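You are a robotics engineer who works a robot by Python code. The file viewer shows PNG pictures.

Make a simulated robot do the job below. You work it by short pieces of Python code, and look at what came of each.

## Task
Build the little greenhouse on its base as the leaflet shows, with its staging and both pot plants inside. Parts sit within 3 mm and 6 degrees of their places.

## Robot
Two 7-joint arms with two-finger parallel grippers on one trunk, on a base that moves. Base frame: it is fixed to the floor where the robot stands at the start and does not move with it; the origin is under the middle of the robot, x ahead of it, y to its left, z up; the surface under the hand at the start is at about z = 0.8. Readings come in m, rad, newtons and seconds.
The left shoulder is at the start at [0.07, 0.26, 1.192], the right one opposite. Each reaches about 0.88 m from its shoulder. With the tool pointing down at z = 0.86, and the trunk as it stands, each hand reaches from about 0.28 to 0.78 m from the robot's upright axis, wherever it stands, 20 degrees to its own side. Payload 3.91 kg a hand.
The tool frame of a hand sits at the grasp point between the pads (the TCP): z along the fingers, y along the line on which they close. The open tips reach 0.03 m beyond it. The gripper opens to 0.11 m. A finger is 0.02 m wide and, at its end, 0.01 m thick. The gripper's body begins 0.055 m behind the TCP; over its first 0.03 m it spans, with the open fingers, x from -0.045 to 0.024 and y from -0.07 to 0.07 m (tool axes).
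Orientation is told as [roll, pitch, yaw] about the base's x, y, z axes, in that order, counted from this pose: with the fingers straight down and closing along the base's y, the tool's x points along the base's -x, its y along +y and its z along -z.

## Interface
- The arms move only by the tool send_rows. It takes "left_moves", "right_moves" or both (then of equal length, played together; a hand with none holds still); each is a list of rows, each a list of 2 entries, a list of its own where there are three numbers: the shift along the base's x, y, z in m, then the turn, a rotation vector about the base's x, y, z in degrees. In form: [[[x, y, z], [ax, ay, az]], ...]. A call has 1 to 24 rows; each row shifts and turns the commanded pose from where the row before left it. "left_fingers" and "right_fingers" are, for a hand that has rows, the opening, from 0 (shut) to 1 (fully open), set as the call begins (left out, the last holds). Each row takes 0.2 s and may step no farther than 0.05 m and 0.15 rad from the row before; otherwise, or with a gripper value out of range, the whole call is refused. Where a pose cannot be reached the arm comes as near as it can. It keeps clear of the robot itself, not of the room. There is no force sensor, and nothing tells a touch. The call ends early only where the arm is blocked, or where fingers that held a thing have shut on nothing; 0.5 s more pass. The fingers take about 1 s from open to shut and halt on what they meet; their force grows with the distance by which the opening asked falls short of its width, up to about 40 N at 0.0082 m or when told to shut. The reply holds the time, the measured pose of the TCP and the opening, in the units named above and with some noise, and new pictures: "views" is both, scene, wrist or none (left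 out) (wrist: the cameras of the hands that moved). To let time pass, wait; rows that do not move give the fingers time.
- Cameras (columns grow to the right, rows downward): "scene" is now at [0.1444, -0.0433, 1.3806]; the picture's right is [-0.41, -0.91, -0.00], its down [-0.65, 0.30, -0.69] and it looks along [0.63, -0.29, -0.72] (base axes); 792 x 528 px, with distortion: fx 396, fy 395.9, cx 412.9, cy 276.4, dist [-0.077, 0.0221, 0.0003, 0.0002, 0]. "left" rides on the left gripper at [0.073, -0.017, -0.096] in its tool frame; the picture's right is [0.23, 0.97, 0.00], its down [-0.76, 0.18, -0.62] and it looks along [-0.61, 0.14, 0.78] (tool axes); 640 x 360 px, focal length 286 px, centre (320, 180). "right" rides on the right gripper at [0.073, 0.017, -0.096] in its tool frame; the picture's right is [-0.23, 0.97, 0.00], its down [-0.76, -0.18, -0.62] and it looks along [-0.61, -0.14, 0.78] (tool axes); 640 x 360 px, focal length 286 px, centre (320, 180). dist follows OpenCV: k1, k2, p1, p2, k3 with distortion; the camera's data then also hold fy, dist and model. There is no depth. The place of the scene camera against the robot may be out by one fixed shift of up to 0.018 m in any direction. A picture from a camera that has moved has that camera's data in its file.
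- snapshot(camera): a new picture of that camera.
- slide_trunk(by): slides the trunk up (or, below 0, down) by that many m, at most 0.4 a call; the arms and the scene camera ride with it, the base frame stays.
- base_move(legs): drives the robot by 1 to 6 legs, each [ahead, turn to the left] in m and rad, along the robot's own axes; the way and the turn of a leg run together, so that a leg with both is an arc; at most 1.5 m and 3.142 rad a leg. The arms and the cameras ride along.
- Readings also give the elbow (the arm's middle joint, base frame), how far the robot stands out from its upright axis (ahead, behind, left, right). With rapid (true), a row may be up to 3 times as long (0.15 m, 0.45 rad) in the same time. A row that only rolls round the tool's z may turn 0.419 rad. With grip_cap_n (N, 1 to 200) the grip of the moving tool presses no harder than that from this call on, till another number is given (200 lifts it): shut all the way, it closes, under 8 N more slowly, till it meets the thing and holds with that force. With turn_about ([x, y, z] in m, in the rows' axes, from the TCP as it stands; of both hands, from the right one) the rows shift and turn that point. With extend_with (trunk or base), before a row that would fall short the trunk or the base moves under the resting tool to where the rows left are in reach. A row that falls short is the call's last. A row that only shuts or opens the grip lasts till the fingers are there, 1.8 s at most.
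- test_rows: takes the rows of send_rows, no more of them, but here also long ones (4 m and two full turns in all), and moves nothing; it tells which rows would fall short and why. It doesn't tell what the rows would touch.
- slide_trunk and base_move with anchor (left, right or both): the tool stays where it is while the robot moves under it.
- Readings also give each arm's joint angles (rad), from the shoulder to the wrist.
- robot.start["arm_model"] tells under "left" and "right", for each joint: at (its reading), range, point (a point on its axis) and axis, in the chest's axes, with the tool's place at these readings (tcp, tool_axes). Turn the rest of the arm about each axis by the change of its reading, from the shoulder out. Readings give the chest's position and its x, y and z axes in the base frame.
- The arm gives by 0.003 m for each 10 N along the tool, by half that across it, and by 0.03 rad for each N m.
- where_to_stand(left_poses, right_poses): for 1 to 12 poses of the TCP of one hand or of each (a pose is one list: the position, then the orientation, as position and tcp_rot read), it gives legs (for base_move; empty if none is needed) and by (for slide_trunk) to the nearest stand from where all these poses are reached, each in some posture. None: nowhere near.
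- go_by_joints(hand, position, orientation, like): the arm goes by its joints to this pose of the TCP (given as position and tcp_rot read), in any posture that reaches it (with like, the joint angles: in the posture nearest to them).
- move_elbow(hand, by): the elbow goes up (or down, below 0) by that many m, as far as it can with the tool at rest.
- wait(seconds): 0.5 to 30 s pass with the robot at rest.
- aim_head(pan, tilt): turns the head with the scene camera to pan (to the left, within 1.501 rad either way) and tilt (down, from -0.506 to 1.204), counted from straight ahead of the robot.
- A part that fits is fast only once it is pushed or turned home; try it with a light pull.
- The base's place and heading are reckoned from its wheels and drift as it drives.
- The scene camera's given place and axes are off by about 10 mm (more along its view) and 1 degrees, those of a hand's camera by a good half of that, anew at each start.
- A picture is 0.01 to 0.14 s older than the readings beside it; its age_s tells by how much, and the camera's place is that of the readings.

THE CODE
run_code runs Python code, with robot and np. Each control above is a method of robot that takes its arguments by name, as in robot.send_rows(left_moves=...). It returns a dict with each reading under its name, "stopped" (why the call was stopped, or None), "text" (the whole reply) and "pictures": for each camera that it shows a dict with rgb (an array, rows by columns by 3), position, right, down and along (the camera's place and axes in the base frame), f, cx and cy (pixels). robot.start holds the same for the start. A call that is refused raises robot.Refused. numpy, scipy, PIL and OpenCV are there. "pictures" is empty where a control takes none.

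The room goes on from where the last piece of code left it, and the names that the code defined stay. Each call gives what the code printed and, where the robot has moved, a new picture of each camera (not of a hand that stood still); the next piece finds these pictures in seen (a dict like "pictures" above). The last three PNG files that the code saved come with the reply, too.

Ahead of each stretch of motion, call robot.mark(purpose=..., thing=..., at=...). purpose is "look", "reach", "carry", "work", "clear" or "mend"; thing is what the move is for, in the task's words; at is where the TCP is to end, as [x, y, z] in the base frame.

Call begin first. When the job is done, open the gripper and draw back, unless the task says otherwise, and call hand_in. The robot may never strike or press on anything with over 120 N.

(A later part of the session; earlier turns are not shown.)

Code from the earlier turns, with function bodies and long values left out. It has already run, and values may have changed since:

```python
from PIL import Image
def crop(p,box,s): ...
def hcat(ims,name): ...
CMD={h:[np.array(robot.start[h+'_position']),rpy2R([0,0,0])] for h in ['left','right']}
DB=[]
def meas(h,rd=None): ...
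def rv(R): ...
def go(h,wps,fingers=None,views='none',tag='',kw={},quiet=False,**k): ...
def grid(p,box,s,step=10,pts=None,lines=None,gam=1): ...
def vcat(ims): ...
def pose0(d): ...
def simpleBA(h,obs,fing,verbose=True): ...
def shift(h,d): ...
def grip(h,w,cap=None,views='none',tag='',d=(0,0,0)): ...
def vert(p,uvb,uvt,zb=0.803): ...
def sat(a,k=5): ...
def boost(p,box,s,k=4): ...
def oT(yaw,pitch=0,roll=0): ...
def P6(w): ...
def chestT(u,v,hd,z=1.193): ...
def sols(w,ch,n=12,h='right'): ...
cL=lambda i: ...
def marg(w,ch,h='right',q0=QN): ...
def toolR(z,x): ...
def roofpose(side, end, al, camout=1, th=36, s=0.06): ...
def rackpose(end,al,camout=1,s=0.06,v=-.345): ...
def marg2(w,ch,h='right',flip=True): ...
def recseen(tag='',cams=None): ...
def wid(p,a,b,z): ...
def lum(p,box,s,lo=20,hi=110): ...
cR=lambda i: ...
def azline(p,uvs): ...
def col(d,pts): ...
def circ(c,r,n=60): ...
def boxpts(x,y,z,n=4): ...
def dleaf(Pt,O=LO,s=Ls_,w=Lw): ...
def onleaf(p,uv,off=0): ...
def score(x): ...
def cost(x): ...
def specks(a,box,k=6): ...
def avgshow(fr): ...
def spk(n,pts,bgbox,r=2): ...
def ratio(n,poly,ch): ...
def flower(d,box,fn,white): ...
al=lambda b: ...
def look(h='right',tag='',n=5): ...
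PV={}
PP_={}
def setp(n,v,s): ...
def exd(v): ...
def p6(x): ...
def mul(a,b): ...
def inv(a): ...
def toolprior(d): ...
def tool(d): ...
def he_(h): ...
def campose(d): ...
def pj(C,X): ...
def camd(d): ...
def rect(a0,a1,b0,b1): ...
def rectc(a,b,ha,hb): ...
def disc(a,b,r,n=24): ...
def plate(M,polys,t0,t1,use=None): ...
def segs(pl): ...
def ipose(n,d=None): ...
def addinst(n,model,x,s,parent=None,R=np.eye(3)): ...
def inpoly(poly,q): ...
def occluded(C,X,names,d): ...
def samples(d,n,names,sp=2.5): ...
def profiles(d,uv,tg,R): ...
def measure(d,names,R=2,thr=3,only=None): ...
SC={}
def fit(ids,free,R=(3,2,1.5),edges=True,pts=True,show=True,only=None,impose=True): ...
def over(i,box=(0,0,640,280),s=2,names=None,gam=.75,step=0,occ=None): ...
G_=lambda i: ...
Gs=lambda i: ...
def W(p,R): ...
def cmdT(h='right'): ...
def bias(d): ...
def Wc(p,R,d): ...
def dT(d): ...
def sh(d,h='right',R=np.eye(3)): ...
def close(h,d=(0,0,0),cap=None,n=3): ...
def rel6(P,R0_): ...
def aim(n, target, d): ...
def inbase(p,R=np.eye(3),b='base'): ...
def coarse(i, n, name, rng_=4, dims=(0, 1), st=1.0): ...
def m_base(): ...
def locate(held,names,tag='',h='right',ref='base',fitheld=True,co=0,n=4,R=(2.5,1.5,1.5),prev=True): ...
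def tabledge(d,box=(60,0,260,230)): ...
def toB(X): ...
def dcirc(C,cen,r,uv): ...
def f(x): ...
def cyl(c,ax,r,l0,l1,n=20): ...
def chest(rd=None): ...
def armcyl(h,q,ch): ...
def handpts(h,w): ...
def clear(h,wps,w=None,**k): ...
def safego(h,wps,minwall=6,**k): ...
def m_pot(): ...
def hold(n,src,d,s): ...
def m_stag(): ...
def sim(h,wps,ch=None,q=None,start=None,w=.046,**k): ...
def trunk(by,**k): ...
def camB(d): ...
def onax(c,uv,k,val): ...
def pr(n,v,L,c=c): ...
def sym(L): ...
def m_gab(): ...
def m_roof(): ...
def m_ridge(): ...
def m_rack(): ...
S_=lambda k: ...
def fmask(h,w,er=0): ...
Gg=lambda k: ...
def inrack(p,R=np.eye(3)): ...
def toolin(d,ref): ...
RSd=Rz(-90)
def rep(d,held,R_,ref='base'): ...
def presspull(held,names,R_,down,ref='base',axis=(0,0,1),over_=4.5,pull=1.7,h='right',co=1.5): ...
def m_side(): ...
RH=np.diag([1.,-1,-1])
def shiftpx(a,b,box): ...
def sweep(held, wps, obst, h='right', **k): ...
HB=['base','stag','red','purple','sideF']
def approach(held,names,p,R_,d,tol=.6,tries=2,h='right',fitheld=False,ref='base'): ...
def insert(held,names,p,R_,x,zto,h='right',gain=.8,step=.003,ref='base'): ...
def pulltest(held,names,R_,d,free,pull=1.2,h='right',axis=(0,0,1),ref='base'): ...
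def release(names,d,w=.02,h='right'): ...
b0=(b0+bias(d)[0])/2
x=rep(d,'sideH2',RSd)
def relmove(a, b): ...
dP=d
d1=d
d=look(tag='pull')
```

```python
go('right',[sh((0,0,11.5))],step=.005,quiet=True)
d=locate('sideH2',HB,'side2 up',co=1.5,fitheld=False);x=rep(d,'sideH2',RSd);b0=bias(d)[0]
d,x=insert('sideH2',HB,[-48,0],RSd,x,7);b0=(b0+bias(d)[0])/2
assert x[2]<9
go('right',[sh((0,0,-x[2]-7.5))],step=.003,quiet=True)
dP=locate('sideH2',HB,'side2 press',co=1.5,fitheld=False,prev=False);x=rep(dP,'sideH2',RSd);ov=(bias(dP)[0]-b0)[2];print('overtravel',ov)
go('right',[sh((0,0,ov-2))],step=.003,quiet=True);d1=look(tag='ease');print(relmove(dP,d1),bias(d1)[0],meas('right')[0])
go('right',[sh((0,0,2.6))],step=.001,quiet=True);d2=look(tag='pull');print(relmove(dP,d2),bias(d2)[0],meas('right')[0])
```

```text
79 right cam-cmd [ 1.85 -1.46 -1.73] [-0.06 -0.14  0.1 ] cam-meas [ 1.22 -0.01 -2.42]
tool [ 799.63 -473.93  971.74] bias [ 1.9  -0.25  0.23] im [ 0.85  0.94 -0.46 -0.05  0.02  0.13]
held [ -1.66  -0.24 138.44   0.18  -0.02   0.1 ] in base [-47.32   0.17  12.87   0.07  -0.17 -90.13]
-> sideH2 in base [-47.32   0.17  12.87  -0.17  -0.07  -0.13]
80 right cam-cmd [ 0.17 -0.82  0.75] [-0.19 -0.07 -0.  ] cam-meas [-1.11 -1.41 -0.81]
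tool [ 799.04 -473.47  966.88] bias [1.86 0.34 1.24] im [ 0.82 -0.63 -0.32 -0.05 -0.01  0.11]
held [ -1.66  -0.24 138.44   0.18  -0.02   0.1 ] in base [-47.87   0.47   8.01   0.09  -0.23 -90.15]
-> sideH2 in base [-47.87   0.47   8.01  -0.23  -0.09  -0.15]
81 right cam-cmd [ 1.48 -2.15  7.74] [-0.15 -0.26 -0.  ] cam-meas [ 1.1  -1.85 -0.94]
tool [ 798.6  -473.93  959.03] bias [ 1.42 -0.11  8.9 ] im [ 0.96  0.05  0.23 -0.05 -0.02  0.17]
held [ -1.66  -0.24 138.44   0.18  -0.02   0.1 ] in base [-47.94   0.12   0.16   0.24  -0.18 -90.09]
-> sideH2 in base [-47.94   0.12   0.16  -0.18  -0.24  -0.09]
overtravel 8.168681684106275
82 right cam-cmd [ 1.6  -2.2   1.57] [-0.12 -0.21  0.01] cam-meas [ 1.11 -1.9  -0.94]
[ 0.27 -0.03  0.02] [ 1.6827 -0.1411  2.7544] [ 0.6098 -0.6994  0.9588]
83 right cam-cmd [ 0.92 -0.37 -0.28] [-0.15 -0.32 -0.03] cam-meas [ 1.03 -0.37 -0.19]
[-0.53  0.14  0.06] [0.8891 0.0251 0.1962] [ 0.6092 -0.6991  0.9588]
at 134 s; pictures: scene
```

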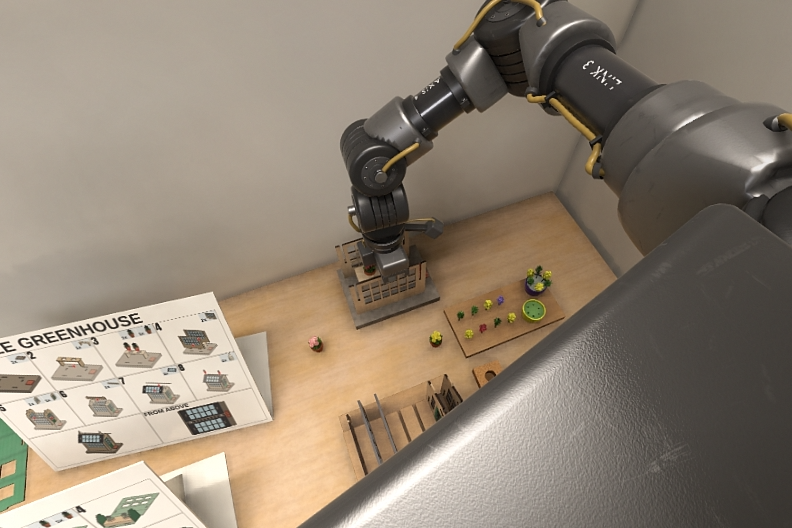

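```python
import inspect
robot.mark(purpose='clear',thing='side wall',at=[float(x) for x in CMD['right'][0]])
d=release(HB+['sideN'],d2)
fit([d['id']],['sideN'],R=(2.5,1.5))
HB=['base','stag','red','purple','sideF','sideN']
over(d['id'],(0,0,640,360),2).save('a.png')
s=look('scene','walls');Image.fromarray(s['rgb']).resize((1584,1056),Image.LANCZOS).save('b.png')
```

```text
right pos [ 0.6093 -0.697   0.9594] rpy [ 0.5  0.1 70.1] open 0.0197 err mm [-0.   2.1  0.5] deg [0.11 0.21 0.04] t 134.8
84 right cam-cmd [-0.46  0.36 -1.36] [0.14 0.09 0.05] cam-meas [-0.45 -1.73 -1.87]
tool [ 797.98 -473.13  959.  ] bias [0.79 0.68 0.11] im [ 1.46 -1.31 -0.4  -0.01  0.04  0.1 ]
hand sprang [-0.09  0.66 -0.09]
sideN [-48.06   0.    -0.     0.    -0.18  -0.04] +- [0.1  0.2  0.1  0.05 0.07 0.07]
im84 [ 1.22 -1.25 -0.37 -0.04 -0.06  0.08] +- [0.14 0.11 0.06 0.04 0.06 0.05]
{(84, 'base'): (34, 0.11), (84, 'stag'): (43, 0.12), (84, 'red'): (34, 0.17), (84, 'purple'): (30, 0.35), (84, 'sideF'): (185, 0.18), (84, 'sideN'): (52, 0.05)}
at 135 s; pictures: scene, right, a.png, b.png
```

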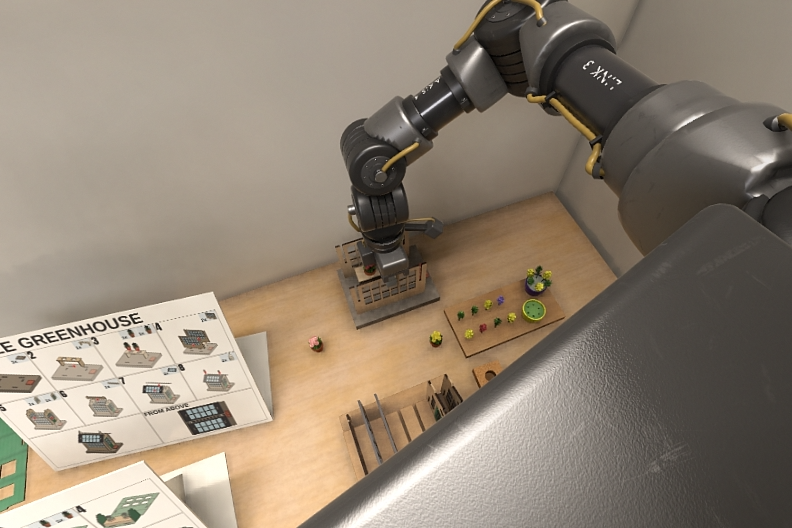

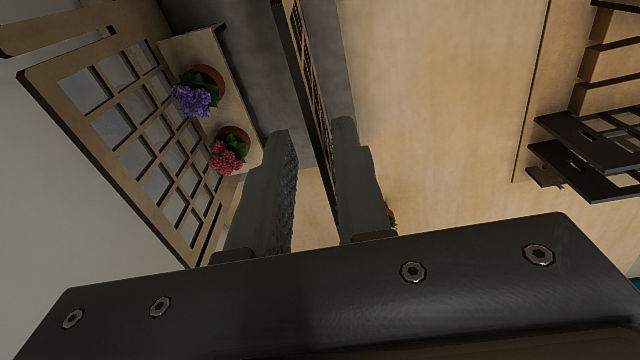

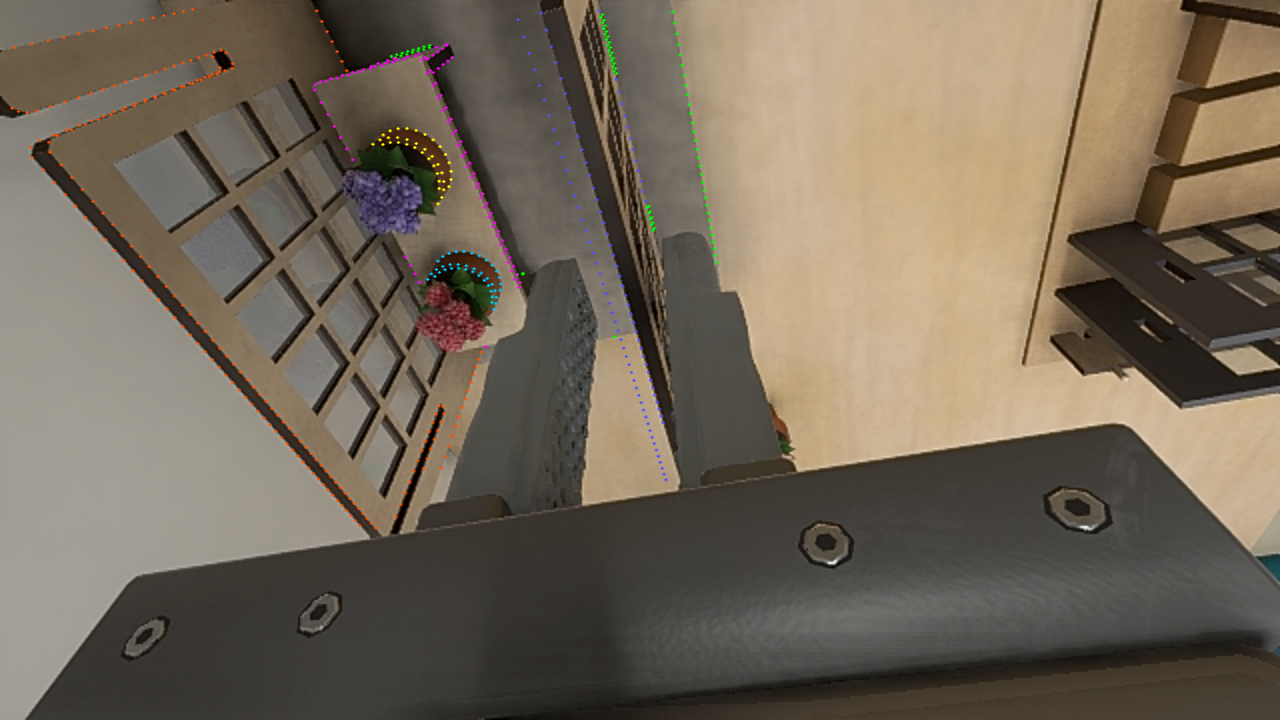

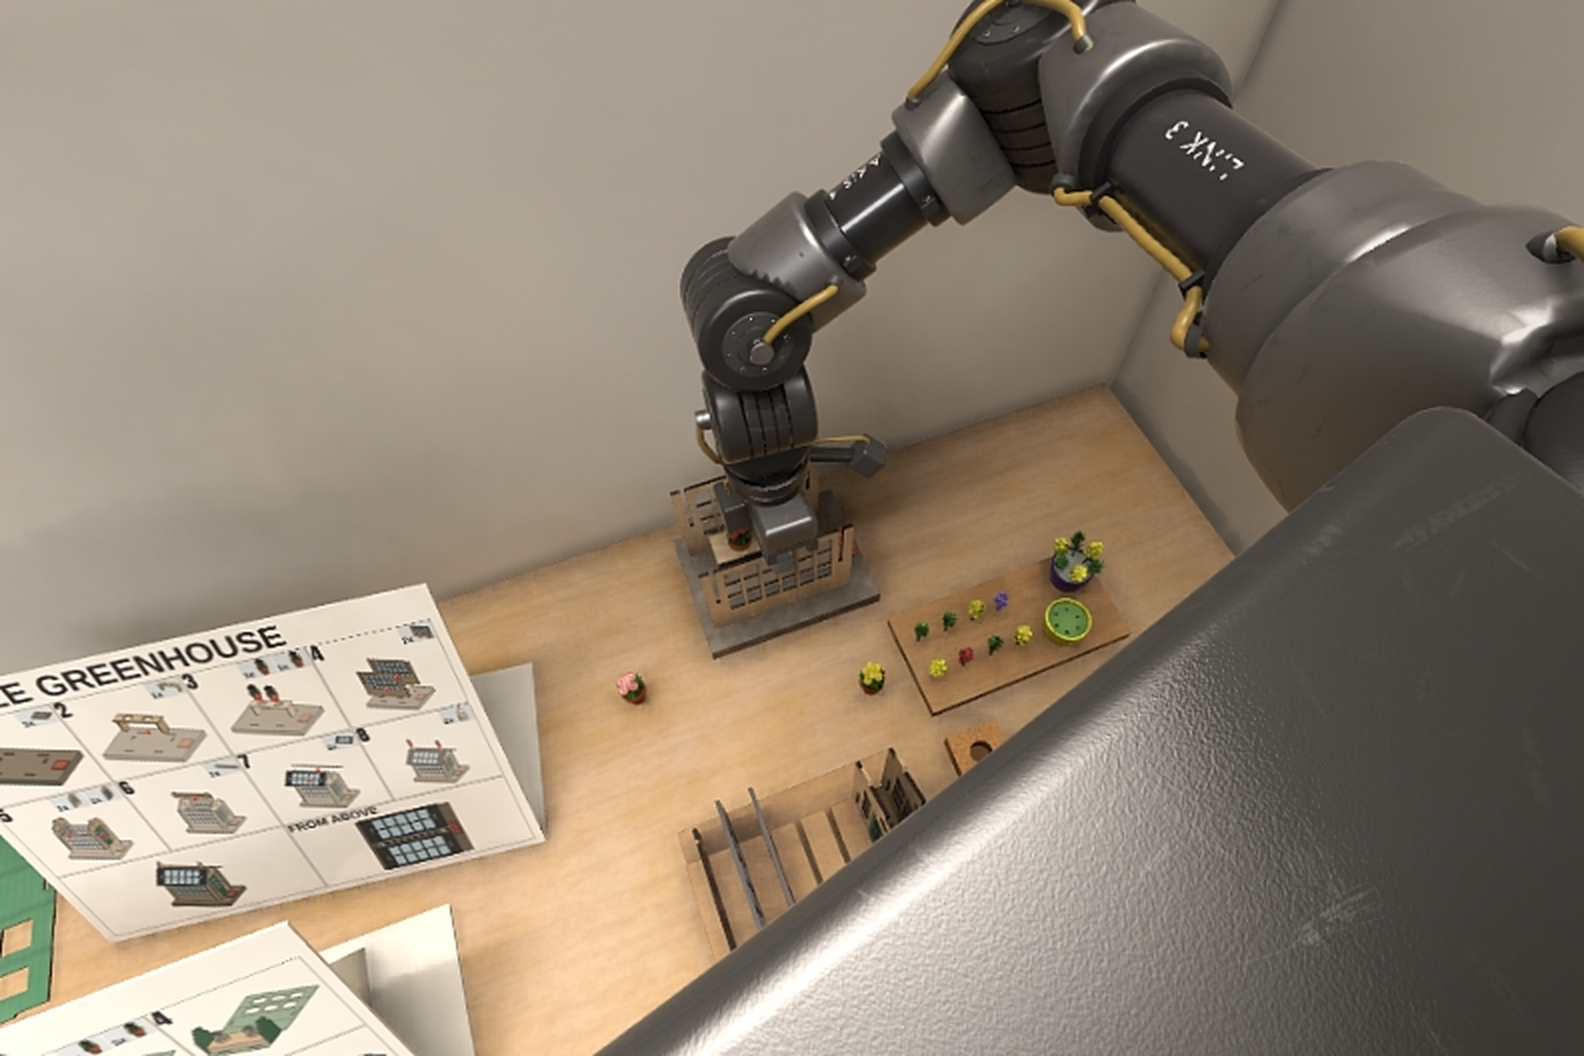

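```python
i=d['id']
setp('sideN',np.array([-48.,0,0,0,-2.,0]),[1,1,1,.5,3,.5])
coarse(i,'sideN','sideN',2,(4,),.1)
print(PV['sideN'])
fit([i],['sideN'],R=(2.5,1.5,1.5))
hcat([over(i,(230,0,420,260),4),grid(DB[i],(230,0,420,260),4,0,gam=.6),grid(DB[83],(230,0,420,260),4,0,gam=.6)]).save('a.png')
```

```text
[-48.   0.   0.   0.  -2.   0.]
sideN [-48.13   0.    -0.89   0.07  -1.91  -0.05] +- [0.99 1.   0.79 0.49 0.45 0.09]
im84 [ 1.21 -1.22 -0.34 -0.05 -0.06  0.06] +- [0.14 0.11 0.06 0.04 0.06 0.05]
{(84, 'base'): (44, 0.16), (84, 'stag'): (43, 0.14), (84, 'red'): (34, 0.17), (84, 'purple'): (30, 0.34), (84, 'sideF'): (186, 0.18), (84, 'sideN'): (68, 0.06)}
Traceback (most recent call last):
  File "code101", line 6, in <module>
    hcat([over(i,(230,0,420,260),4),grid(DB[i],(230,0,420,260),4,0,gam=.6),grid(DB[83],(230,0,420,260),4,0,gam=.6)]).save('a.png')
    ~~~~^^^^^^^^^^^^^^^^^^^^^^^^^^^^^^^^^^^^^^^^^^^^^^^^^^^^^^^^^^^^^^^^^^^^^^^^^^^^^^^^^^^^^^^^^^^^^^^^^^^^^^^^^^^^
TypeError: hcat() missing 1 required positional argument: 'name'
at 135 s; pictures: none, as the robot has not moved
```

```python
hcat([over(i,(230,0,420,260),3),grid(DB[i],(230,0,420,260),3,0,gam=.6),grid(DB[83],(230,0,420,260),3,0,gam=.6)],'a.png')
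for x in DB[66:]:
    if x['cam']=='right': print(x['id'],x['tag'],x['rd']['t'],toolin(x,'base'),bias(x)[0].round(2),x['rd']['right_opening'])
crop(s['rgb'],(320,220,460,340),8).save('b.png')
```

```text
66 mouth 115.7 (array([-47.86,  -1.08, 152.  ]), array([ 0.15, -0.1 , 89.97])) [ 1.86 -0.6   0.55] 0.0027
67 part 116.8 (array([-48.97,  -0.93, 145.82]), array([-0.1 , -0.06, 89.99])) [ 0.69 -0.    1.01] 0.0027
68 side2 press 118.1 (array([-48.58,  -0.85, 137.99]), array([-0.07, -0.03, 90.01])) [1.08 0.06 6.65] 0.0027
69 pull 119.0 (array([-48.79,  -1.81, 138.55]), array([-0.04, -0.29, 90.02])) [ 0.85 -0.89  0.11] 0.0027
70 released 119.5 (array([-49.33,  -1.19, 138.53]), array([ 0.06,  0.22, 89.99])) [ 0.33 -0.26  0.09] 0.0196
71 regrip 120.7 (array([-48.95,  -1.31, 138.61]), array([-0.01,  0.18, 90.03])) [ 0.7  -0.39  0.17] 0.0028
72 pull 121.2 (array([-48.68,  -1.15, 140.34]), array([ 0.01,  0.2 , 90.01])) [ 0.97 -0.23  0.5 ] 0.0028
73 side2 up 122.5 (array([-48.63,  -1.19, 153.14]), array([ 0.08,  0.24, 89.94])) [ 1.02 -0.27  0.8 ] 0.0028
74 part 123.7 (array([-48.37,  -1.37, 146.1 ]), array([ 0.04,  0.15, 89.98])) [ 0.82 -0.54  1.46] 0.0028
75 side2 press 125.5 (array([-48.13,  -1.05, 138.56]), array([-0.09,  0.18, 90.04])) [ 1.08 -0.24 10.07] 0.0028
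76 ease 126.8 (array([-47.89,  -0.87, 139.35]), array([ 0.1 ,  0.2 , 90.06])) [ 1.32 -0.07  1.86] 0.0028
77 pull 127.4 (array([-47.89,  -0.99, 139.54]), array([ 0.06,  0.18, 90.03])) [ 1.31 -0.18  0.84] 0.0028
78 pull 128.3 (array([-47.9 ,  -1.56, 141.28]), array([ 0.08,  0.07, 89.99])) [ 1.29 -0.75  1.69] 0.0028
79 side2 up 129.4 (array([-47.3 ,  -1.04, 151.32]), array([ 0.11,  0.18, 89.97])) [ 1.9  -0.25  0.23] 0.0028
80 part 130.4 (array([-47.9 ,  -0.59, 146.46]), array([ 0.09,  0.25, 89.95])) [1.86 0.34 1.24] 0.0028
81 side2 press 131.9 (array([-48.33,  -1.06, 138.61]), array([-0.06,  0.2 , 90.01])) [ 1.42 -0.11  8.9 ] 0.0028
82 ease 133.1 (array([-48.06,  -1.07, 138.63]), array([ 0.05,  0.18, 90.03])) [ 1.68 -0.14  2.75] 0.0028
83 pull 134.0 (array([-48.86,  -0.93, 138.67]), array([-0.11,  0.22, 89.98])) [0.89 0.03 0.2 ] 0.0028
84 released 134.8 (array([-49.23,  -0.2 , 138.64]), array([ 0.38,  0.09, 89.99])) [0.54 0.77 0.16] 0.0197
at 135 s; pictures: a.png, b.png
```

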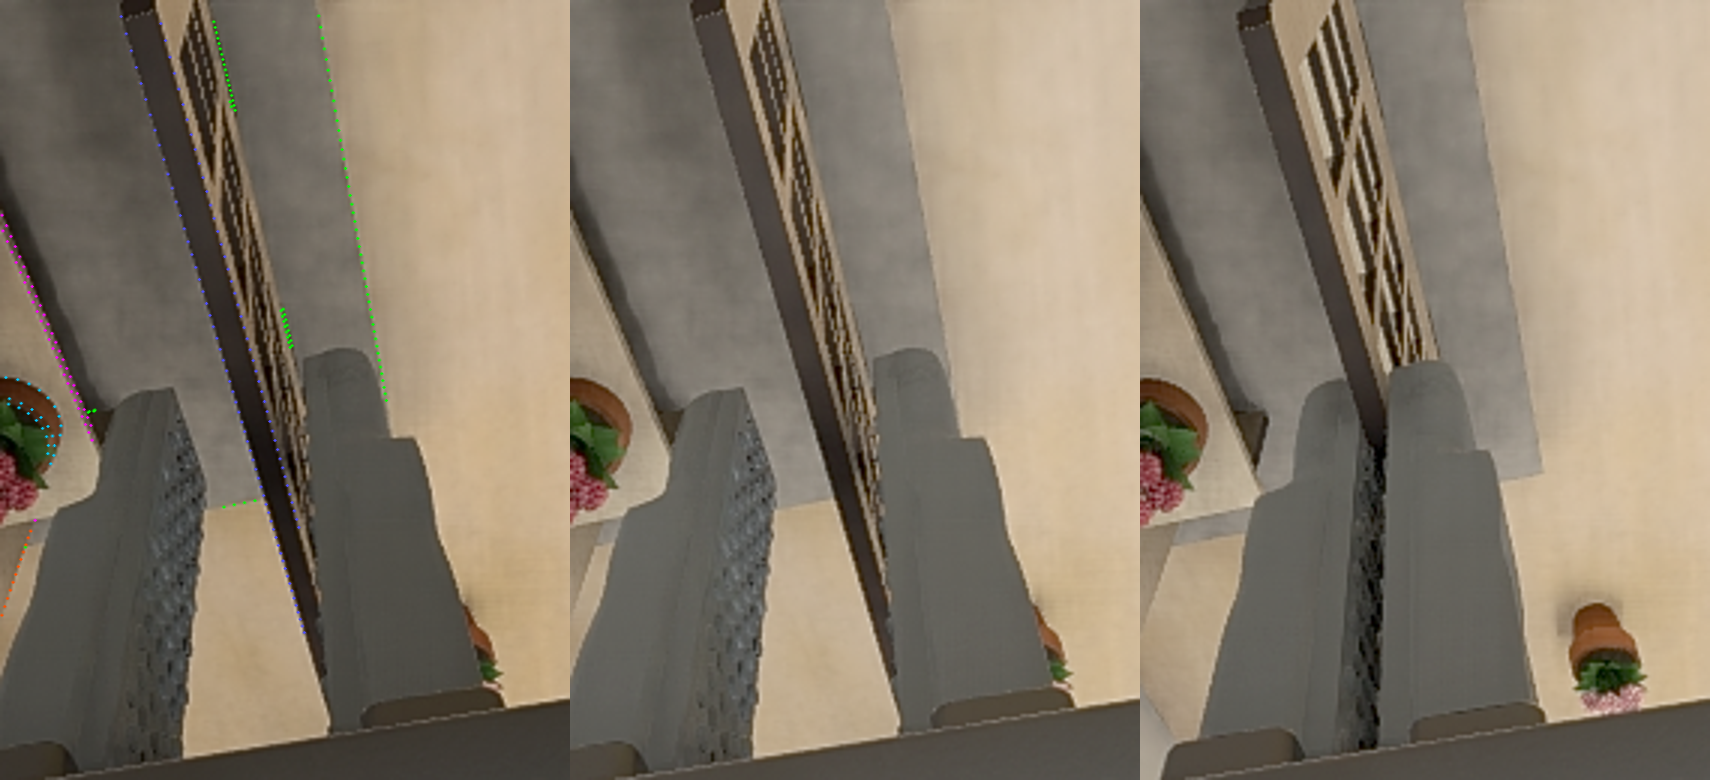

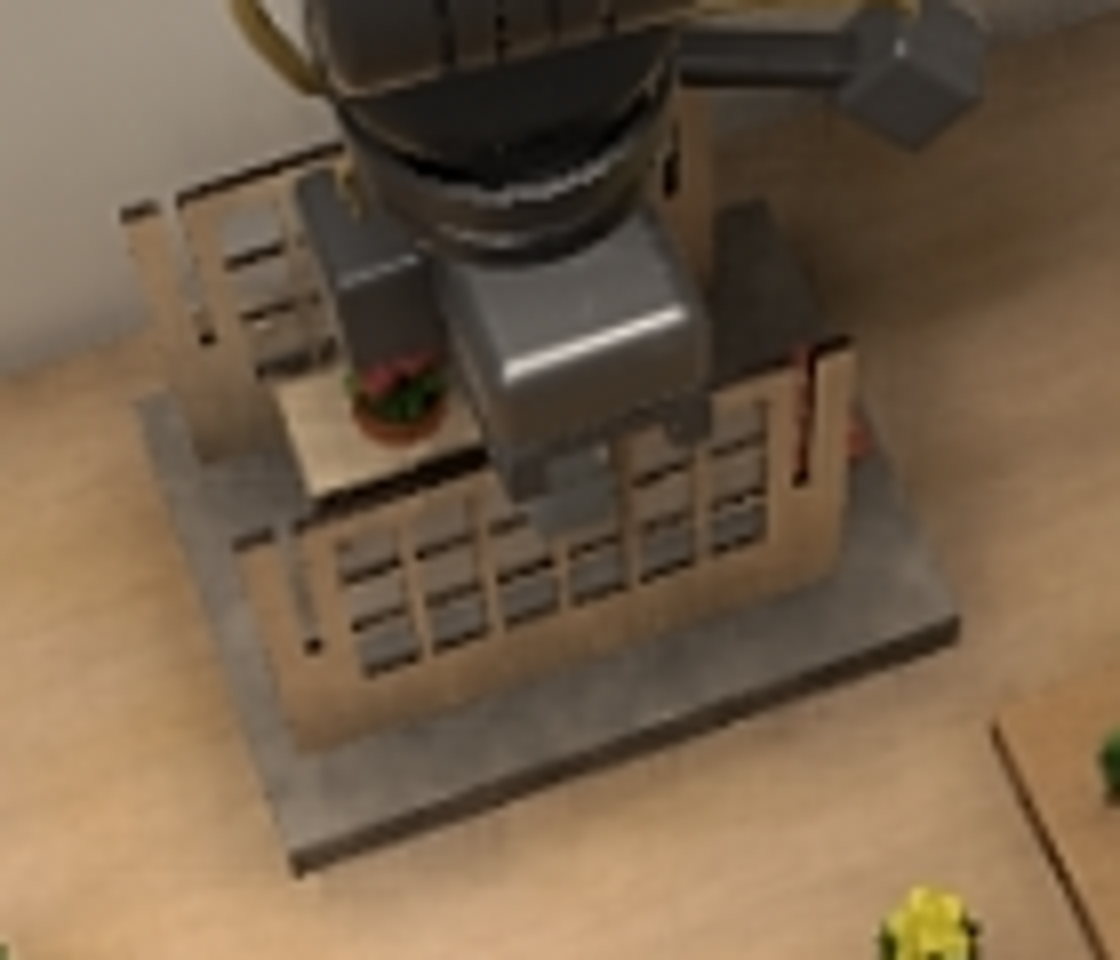

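```python
hcat([grid(DB[k],(230,0,420,260),3,0,gam=.6) for k in (69,70,84)],'a.png')
for x in DB[50:66]:
    if x['cam']=='right': print(x['id'],x['tag'],x['rd']['t'],toolin(x,'base'),bias(x)[0].round(2),x['rd']['right_opening'])
print(PV['sideF'],PP_['sideF'])
```

```text
50 side1 at 90.6 (array([-322.22,   64.71,  133.44]), array([  -0.05,   -0.26, -179.55])) [ 2.22 -0.87  1.65] 0.0222
51 side1 grip 91.2 (array([-322.39,   64.43,  133.34]), array([  -0.06,   -0.18, -179.48])) [ 2.05 -1.14  1.55] 0.0024
52 side1 pre-place 95.7 (array([ 45.9 ,  -0.28, 157.34]), array([-0.46, -0.54, 90.26])) [ 3.1  -0.44  0.27] 0.0023
53 side1 mouth 96.5 (array([ 48.36,  -0.24, 150.81]), array([ 0.23, -0.17, 89.69])) [3.42 0.04 0.7 ] 0.0023
54 side1 part 97.6 (array([ 46.99,  -0.95, 143.43]), array([ 0.05, -0.33, 89.84])) [ 2.03 -0.32  0.32] 0.0023
55 press 98.7 (array([ 46.11,  -0.63, 137.3 ]), array([-0.17, -0.01, 89.93])) [1.16 0.01 2.99] 0.0024
56 pull 99.8 (array([ 47.02,  -0.35, 140.67]), array([ 0.23, -0.02, 89.99])) [2.08 0.27 0.16] 0.0024
57 side1 up 100.8 (array([ 45.71,  -0.44, 154.56]), array([ 0.41,  0.01, 90.01])) [0.47 0.23 0.54] 0.0023
58 side1 part 101.9 (array([ 49.01,   0.01, 144.73]), array([ 0.57, -0.03, 89.97])) [1.28 0.44 0.17] 0.0023
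59 side1 press1 103.0 (array([ 48.58,  -0.68, 137.32]), array([ 0.26, -0.05, 90.  ])) [ 0.83 -0.24  3.89] 0.0023
60 side1 press2 103.6 (array([ 48.62,  -0.67, 137.2 ]), array([ 0.27, -0.06, 90.  ])) [ 0.87 -0.23  7.27] 0.0023
61 side1 pull 104.5 (array([ 48.94,  -0.53, 137.23]), array([ 0.42, -0.06, 90.06])) [ 1.19 -0.1  -0.89] 0.0023
62 side1 released 105.3 (array([ 49.2 ,  -0.36, 139.23]), array([ 0.45,  0.03, 89.97])) [1.46 0.06 1.11] 0.02
63 side2 pre 109.3 (array([-323.71,   39.75,  159.6 ]), array([  -0.36,    0.06, -179.64])) [ 0.64 -0.47  0.6 ] 0.02
64 side2 grip 110.9 (array([-322.  ,   34.17,  134.38]), array([  -0.29,    0.03, -179.62])) [ 1.4  -1.11  2.38] 0.0028
65 side2 pre-place 115.2 (array([-47.36,  -2.33, 155.39]), array([-0.36,  0.02, 90.47])) [ 1.78 -0.81  0.3 ] 0.0027
[47.8429 -0.14    0.0406  0.0217 -0.225  -0.0162] (array([48.,  0.,  0.,  0.,  0.,  0.]), array([0.15, 0.2 , 0.1 , 0.05, 1.  , 0.15]))
at 135 s; pictures: a.png
```

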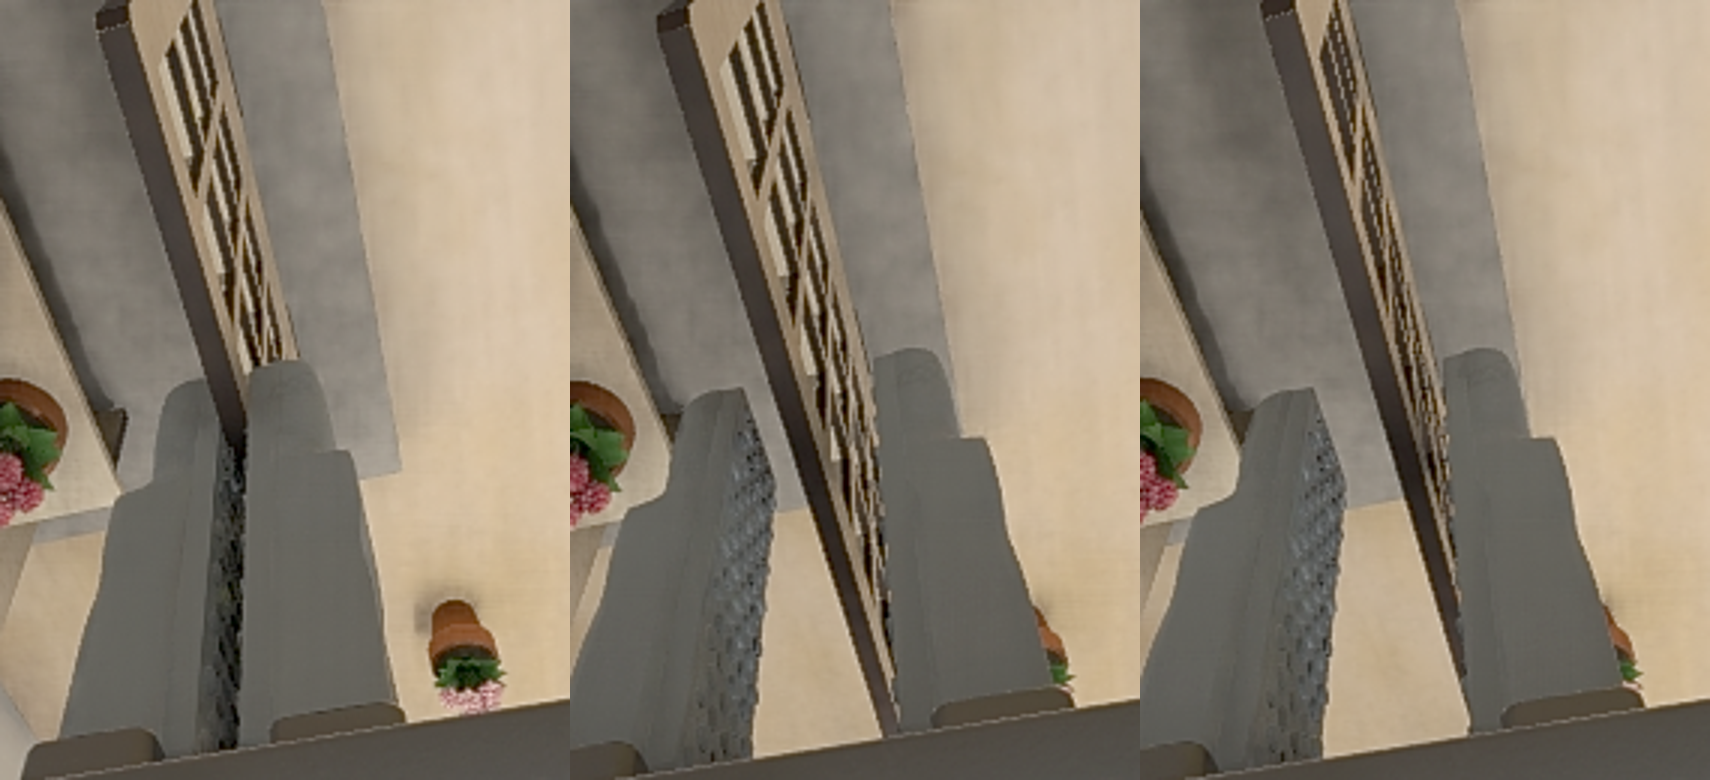

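```python
for x in DB[:50]:
    if x['cam']=='right' and 'im%d'%x['id'] in PV: print(x['id'],x['tag'],x['rd']['t'],*toolin(x,'base'),bias(x)[0].round(2),x['rd']['right_opening'])
    else: print(x['id'],x['cam'],x['tag'],x['rd']['t'])
```

```text
0 scene start 0.0
1 right start 0.0
2 left start 0.0
3 scene leaflet 3.1
4 left leaflet 3.1
5 scene finL1 7.2
6 left finL1 7.2
7 scene finL2 8.7
8 left finL2 8.7
9 left finL3 10.0
10 left finL grip 11.3
11 left finL grip2 12.1
12 left finL held 15.4
13 scene kit 16.7
14 scene predrive 24.4
15 right predrive 24.4
16 left predrive 24.4
17 scene drive 36.4
18 scene stand 37.6
19 stop1 37.6 [-439.47 -250.88  338.36] [ 0.23  0.04 35.3 ] [ -64.62 -738.82   -1.23] 0.1102
20 left stop1 37.6
21 scene drive2 43.3
22 stand2 43.3 [-85.31  97.78 339.6 ] [ 0.13 -0.06 86.42] [369.25 341.54  -0.37] 0.1102
23 left stand2 43.3
24 scene leaf close 46.3
25 right leaf close 46.3
26 stag1 49.5 [-134.06   98.09  208.61] [-0.07 -0.16 71.63] [ 0.72 -2.31 -1.07] 0.06
27 stag2 51.2 [-156.49  110.87   48.06] [ 0.22  0.16 78.84] [ 0.1  -0.36 -1.06] 0.06
28 stag grip 52.4 [-154.07  109.87   47.89] [ 0.2   0.13 78.84] [ 1.39 -0.93 -1.23] 0.0357
29 stag pre 54.9 [22.14  2.99 71.26] [-1.08  0.49 89.93] [ 2.9  -0.03 -1.19] 0.0357
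30 stag mouth 55.7 [19.65  1.22 68.09] [-0.59  0.29 90.35] [ 2.8  -0.93 -0.21] 0.0357
31 stag in 56.8 [19.46  1.63 59.96] [-1.    0.21 90.25] [ 2.32 -1.02  1.66] 0.0357
32 stag press 57.4 [19.53  1.53 59.66] [-1.03  0.25 90.21] [ 2.39 -1.12  4.36] 0.0357
33 stag pull 58.1 [19.56  1.57 59.68] [-1.    0.28 90.2 ] [ 2.42 -1.08 -1.61] 0.0357
34 purple pre 61.3 [ 37.83 224.06  72.28] [ 0.05 -8.16 51.18] [ 0.56 -2.21 -2.5 ] 0.0475
35 purple at 62.2 [ 38.59 226.75  34.05] [-0.   -8.09 51.75] [ 0.58 -1.78 -1.13] 0.0475
36 purple grip 64.1 [ 38.88 226.54  34.05] [-0.12 -8.14 51.75] [ 0.86 -2.   -0.13] 0.0278
37 purple pre-place 66.9 [ 16.97 -28.47  96.09] [-0.08 -8.2  56.34] [ 1.26 -2.79  0.44] 0.0278
38 purple in 68.2 [ 19.23 -26.54  76.59] [-0.24 -7.82 56.82] [ 2.05 -2.93  2.29] 0.0285
39 purple press 68.8 [ 17.61 -26.53  76.55] [-0.66 -7.83 56.53] [ 1.23 -2.87  3.45] 0.0281
40 purple pull 69.7 [ 16.88 -26.11  79.38] [-0.5  -7.66 56.57] [ 0.51 -2.43  1.28] 0.0281
41 purple released 71.1 [ 18.99 -24.94  74.96] [ 0.18 -7.73 56.71] [ 1.95 -1.32  0.05] 0.0461
42 red pre 73.9 [-301.11 -204.79   79.66] [-0.18 14.87 81.69] [-1.23 -0.87  0.43] 0.0461
43 red at 75.2 [-299.25 -203.14   33.04] [ 0.36 14.95 81.8 ] [ 0.43  0.01 -0.62] 0.0408
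44 red grip 76.6 [-299.49 -203.42   33.46] [ 0.44 14.9  81.78] [ 0.19 -0.27 -0.2 ] 0.028
45 red pre-place 80.1 [19.6  32.32 96.53] [ 0.11 14.98 84.87] [0.17 1.15 0.7 ] 0.028
46 red in 81.3 [20.63 27.   77.57] [-0.08 14.57 84.87] [ 0.01 -0.14  2.98] 0.028
47 red released 82.0 [21.6  26.68 75.16] [-0.1  14.58 84.88] [ 0.96 -0.49  0.56] 0.0443
48 rack1 87.7 [-208.73  121.47  241.16] [   0.18   -5.23 -153.49] [ 1.75 -1.77  1.43] 0.017
49 side1 pre 89.3 [-323.96   66.    156.76] [  -0.1    -0.17 -179.59] [ 1.51 -0.61 -0.03] 0.0222
at 135 s; pictures: none, as the robot has not moved
```

```python
hcat([grid(DB[k],(220,40,420,240),3,0,gam=.6) for k in (35,36,37)],'a.png')
hcat([grid(DB[k],(220,40,420,240),3,0,gam=.6) for k in (39,40,41)],'b.png')
hcat([grid(DB[k],(200,20,420,240),3,0,gam=.6) for k in (45,46,47)],'c.png')
```

```text
at 135 s; pictures: a.png, b.png, c.png
```

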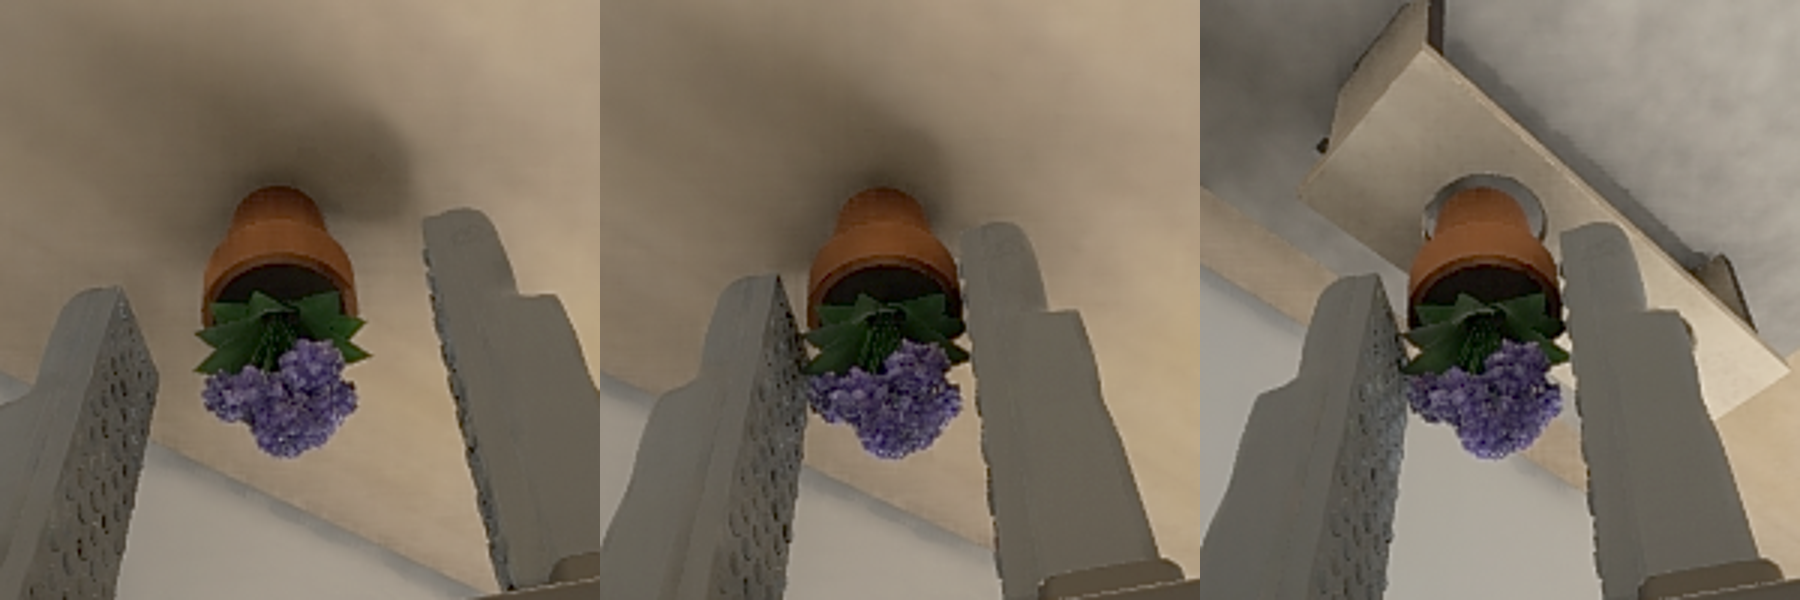

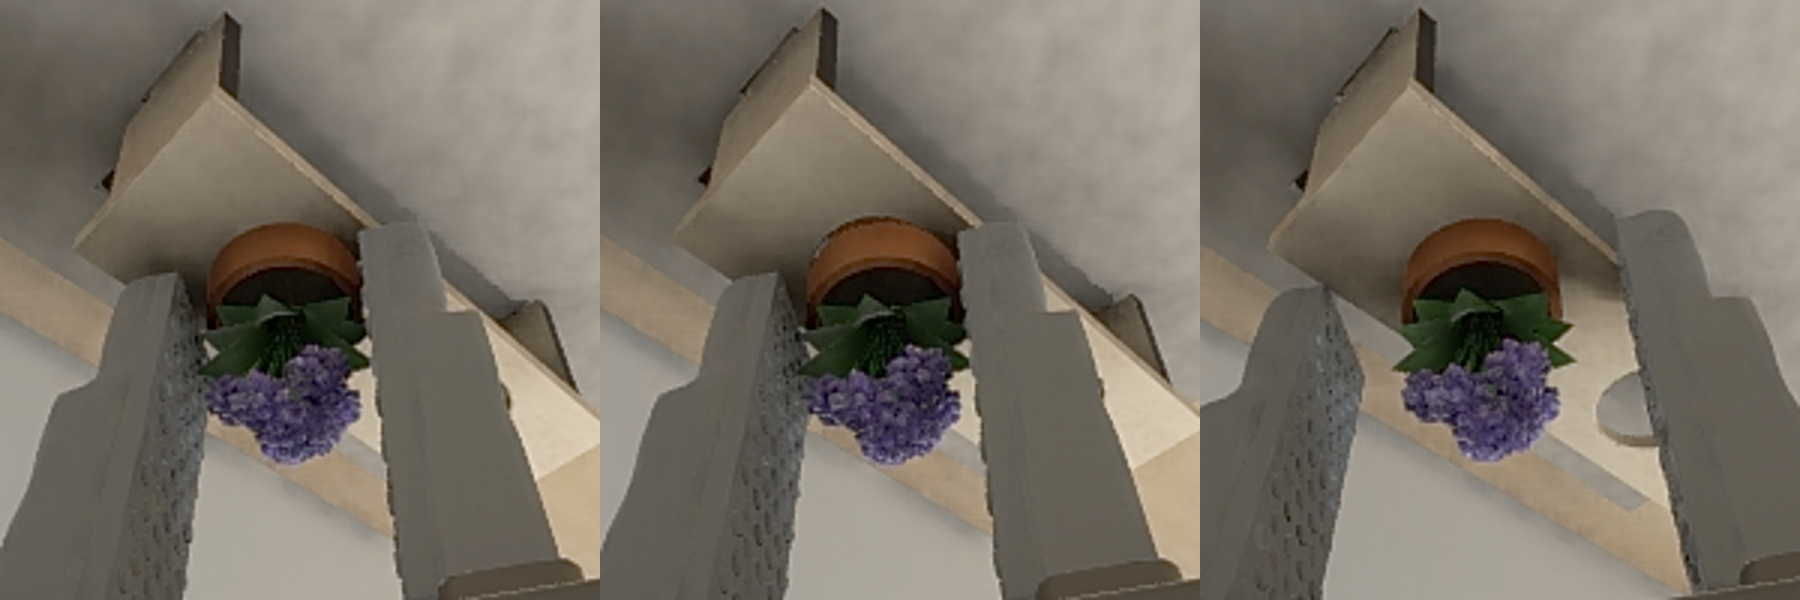

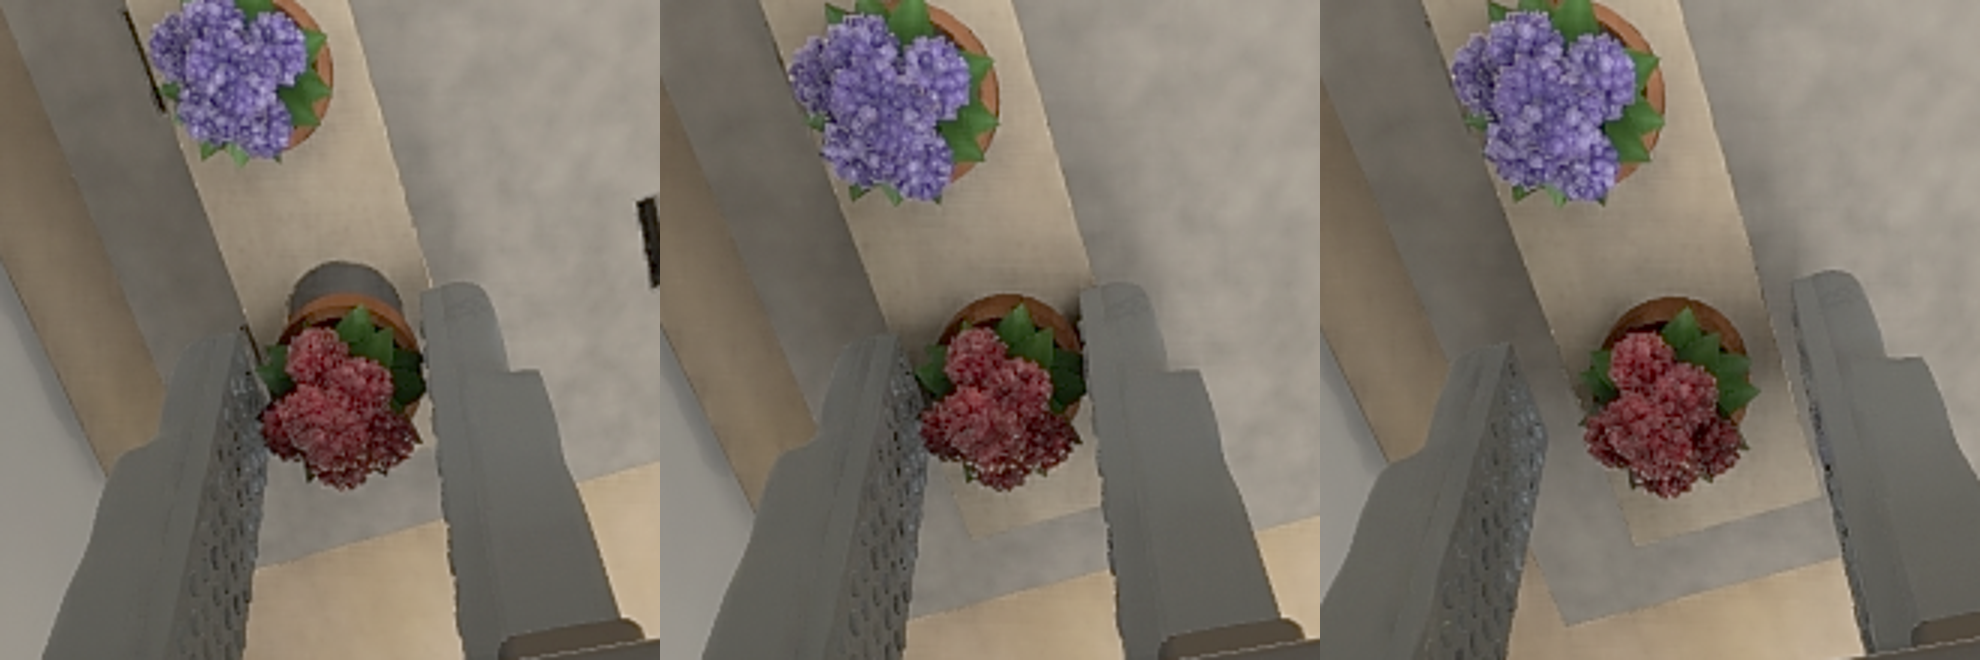

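```python
robot.mark(purpose='mend',thing='side wall',at=[float(x) for x in CMD['right'][0]+[0,0,.026]])
close('right',d=(1.0,0,0),cap=40,n=2)
setp('sideN',np.array([-48.,0,0,0,0,0]),[.15,.2,.1,.05,1,.15])
HB=['base','stag','red','purple','sideF']
d=locate(None,HB+['sideN'],'regrip',co=1.5)
hold('sideH2','sideN',d,[.5,.3,.5,.2,.2,.2]);print(PV['sideH2'].round(2),toolin(d,'base'))
```

```text
right pos [ 0.6101 -0.7005  0.9588] rpy [ 0.3  0.1 70. ] open 0.0028 err mm [-0.2 -1.1 -0.1] deg [ 0.05  0.05 -0.07] t 136.0
86 right cam-cmd [-1.26 -2.26  0.54] [0.18 0.01 0.04] cam-meas [-1.1  -1.17  0.63]
tool [ 799.15 -474.25  959.89] bias [ 0.96 -0.44  1.  ] im [0.78 0.65 1.09 0.04 0.03 0.21]
[ -1.3   -0.62 139.47   0.     0.     0.  ] (array([-47.77,  -1.37, 139.47]), array([ 0.35, -0.03, 90.07]))
at 136 s; pictures: scene, right
```

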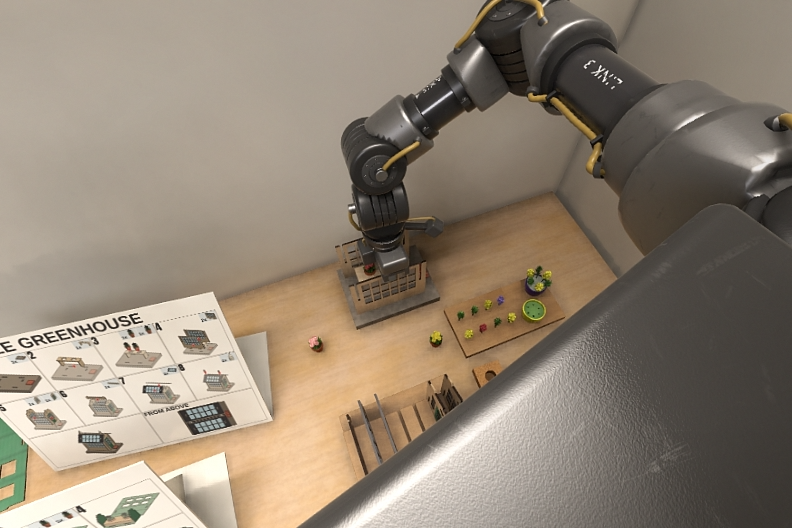

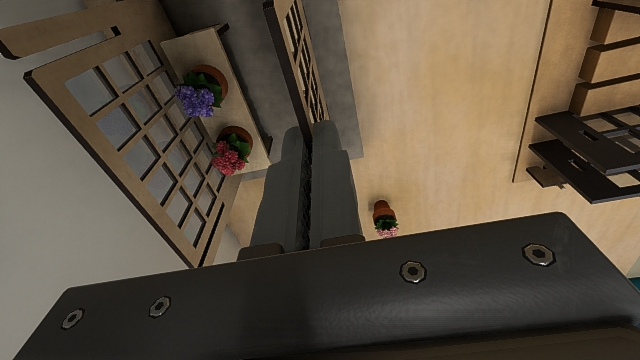

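```python
go('right',[sh((0,0,26))],step=.01,quiet=True)
P=mul(inv(tool(d)),ipose('sideN'));print(rel6(P,RH).round(2))
x6=rel6(P,RH);addinst('sideH2','side',np.array([x6[0],-.2,x6[2],.05,x6[4],.08]),[.4,.3,.4,.15,.15,.15],'tool',RH)
d=locate('sideH2',HB,'side2 up',co=2);x=rep(d,'sideH2',RSd)
over(d['id'],(0,0,640,280),2).save('a.png')
```

```text
[ -1.3   -0.62 139.47   0.35   0.03   0.07]
87 right cam-cmd [ 0.98 -2.09 -0.26] [0.1  0.16 0.05] cam-meas [ 1.24  0.3  -1.86]
tool [ 799.14 -474.56  986.67] bias [ 0.96 -0.75  1.77] im [ 0.46  1.61  0.17 -0.02 -0.05  0.11]
held [ -1.46  -0.25 139.6    0.15   0.03   0.11] in base [-48.43  -0.37  26.64  -0.23  -0.1  -90.11]
-> sideH2 in base [-48.43  -0.37  26.64  -0.1    0.23  -0.11]
at 137 s; pictures: scene, right, a.png
```

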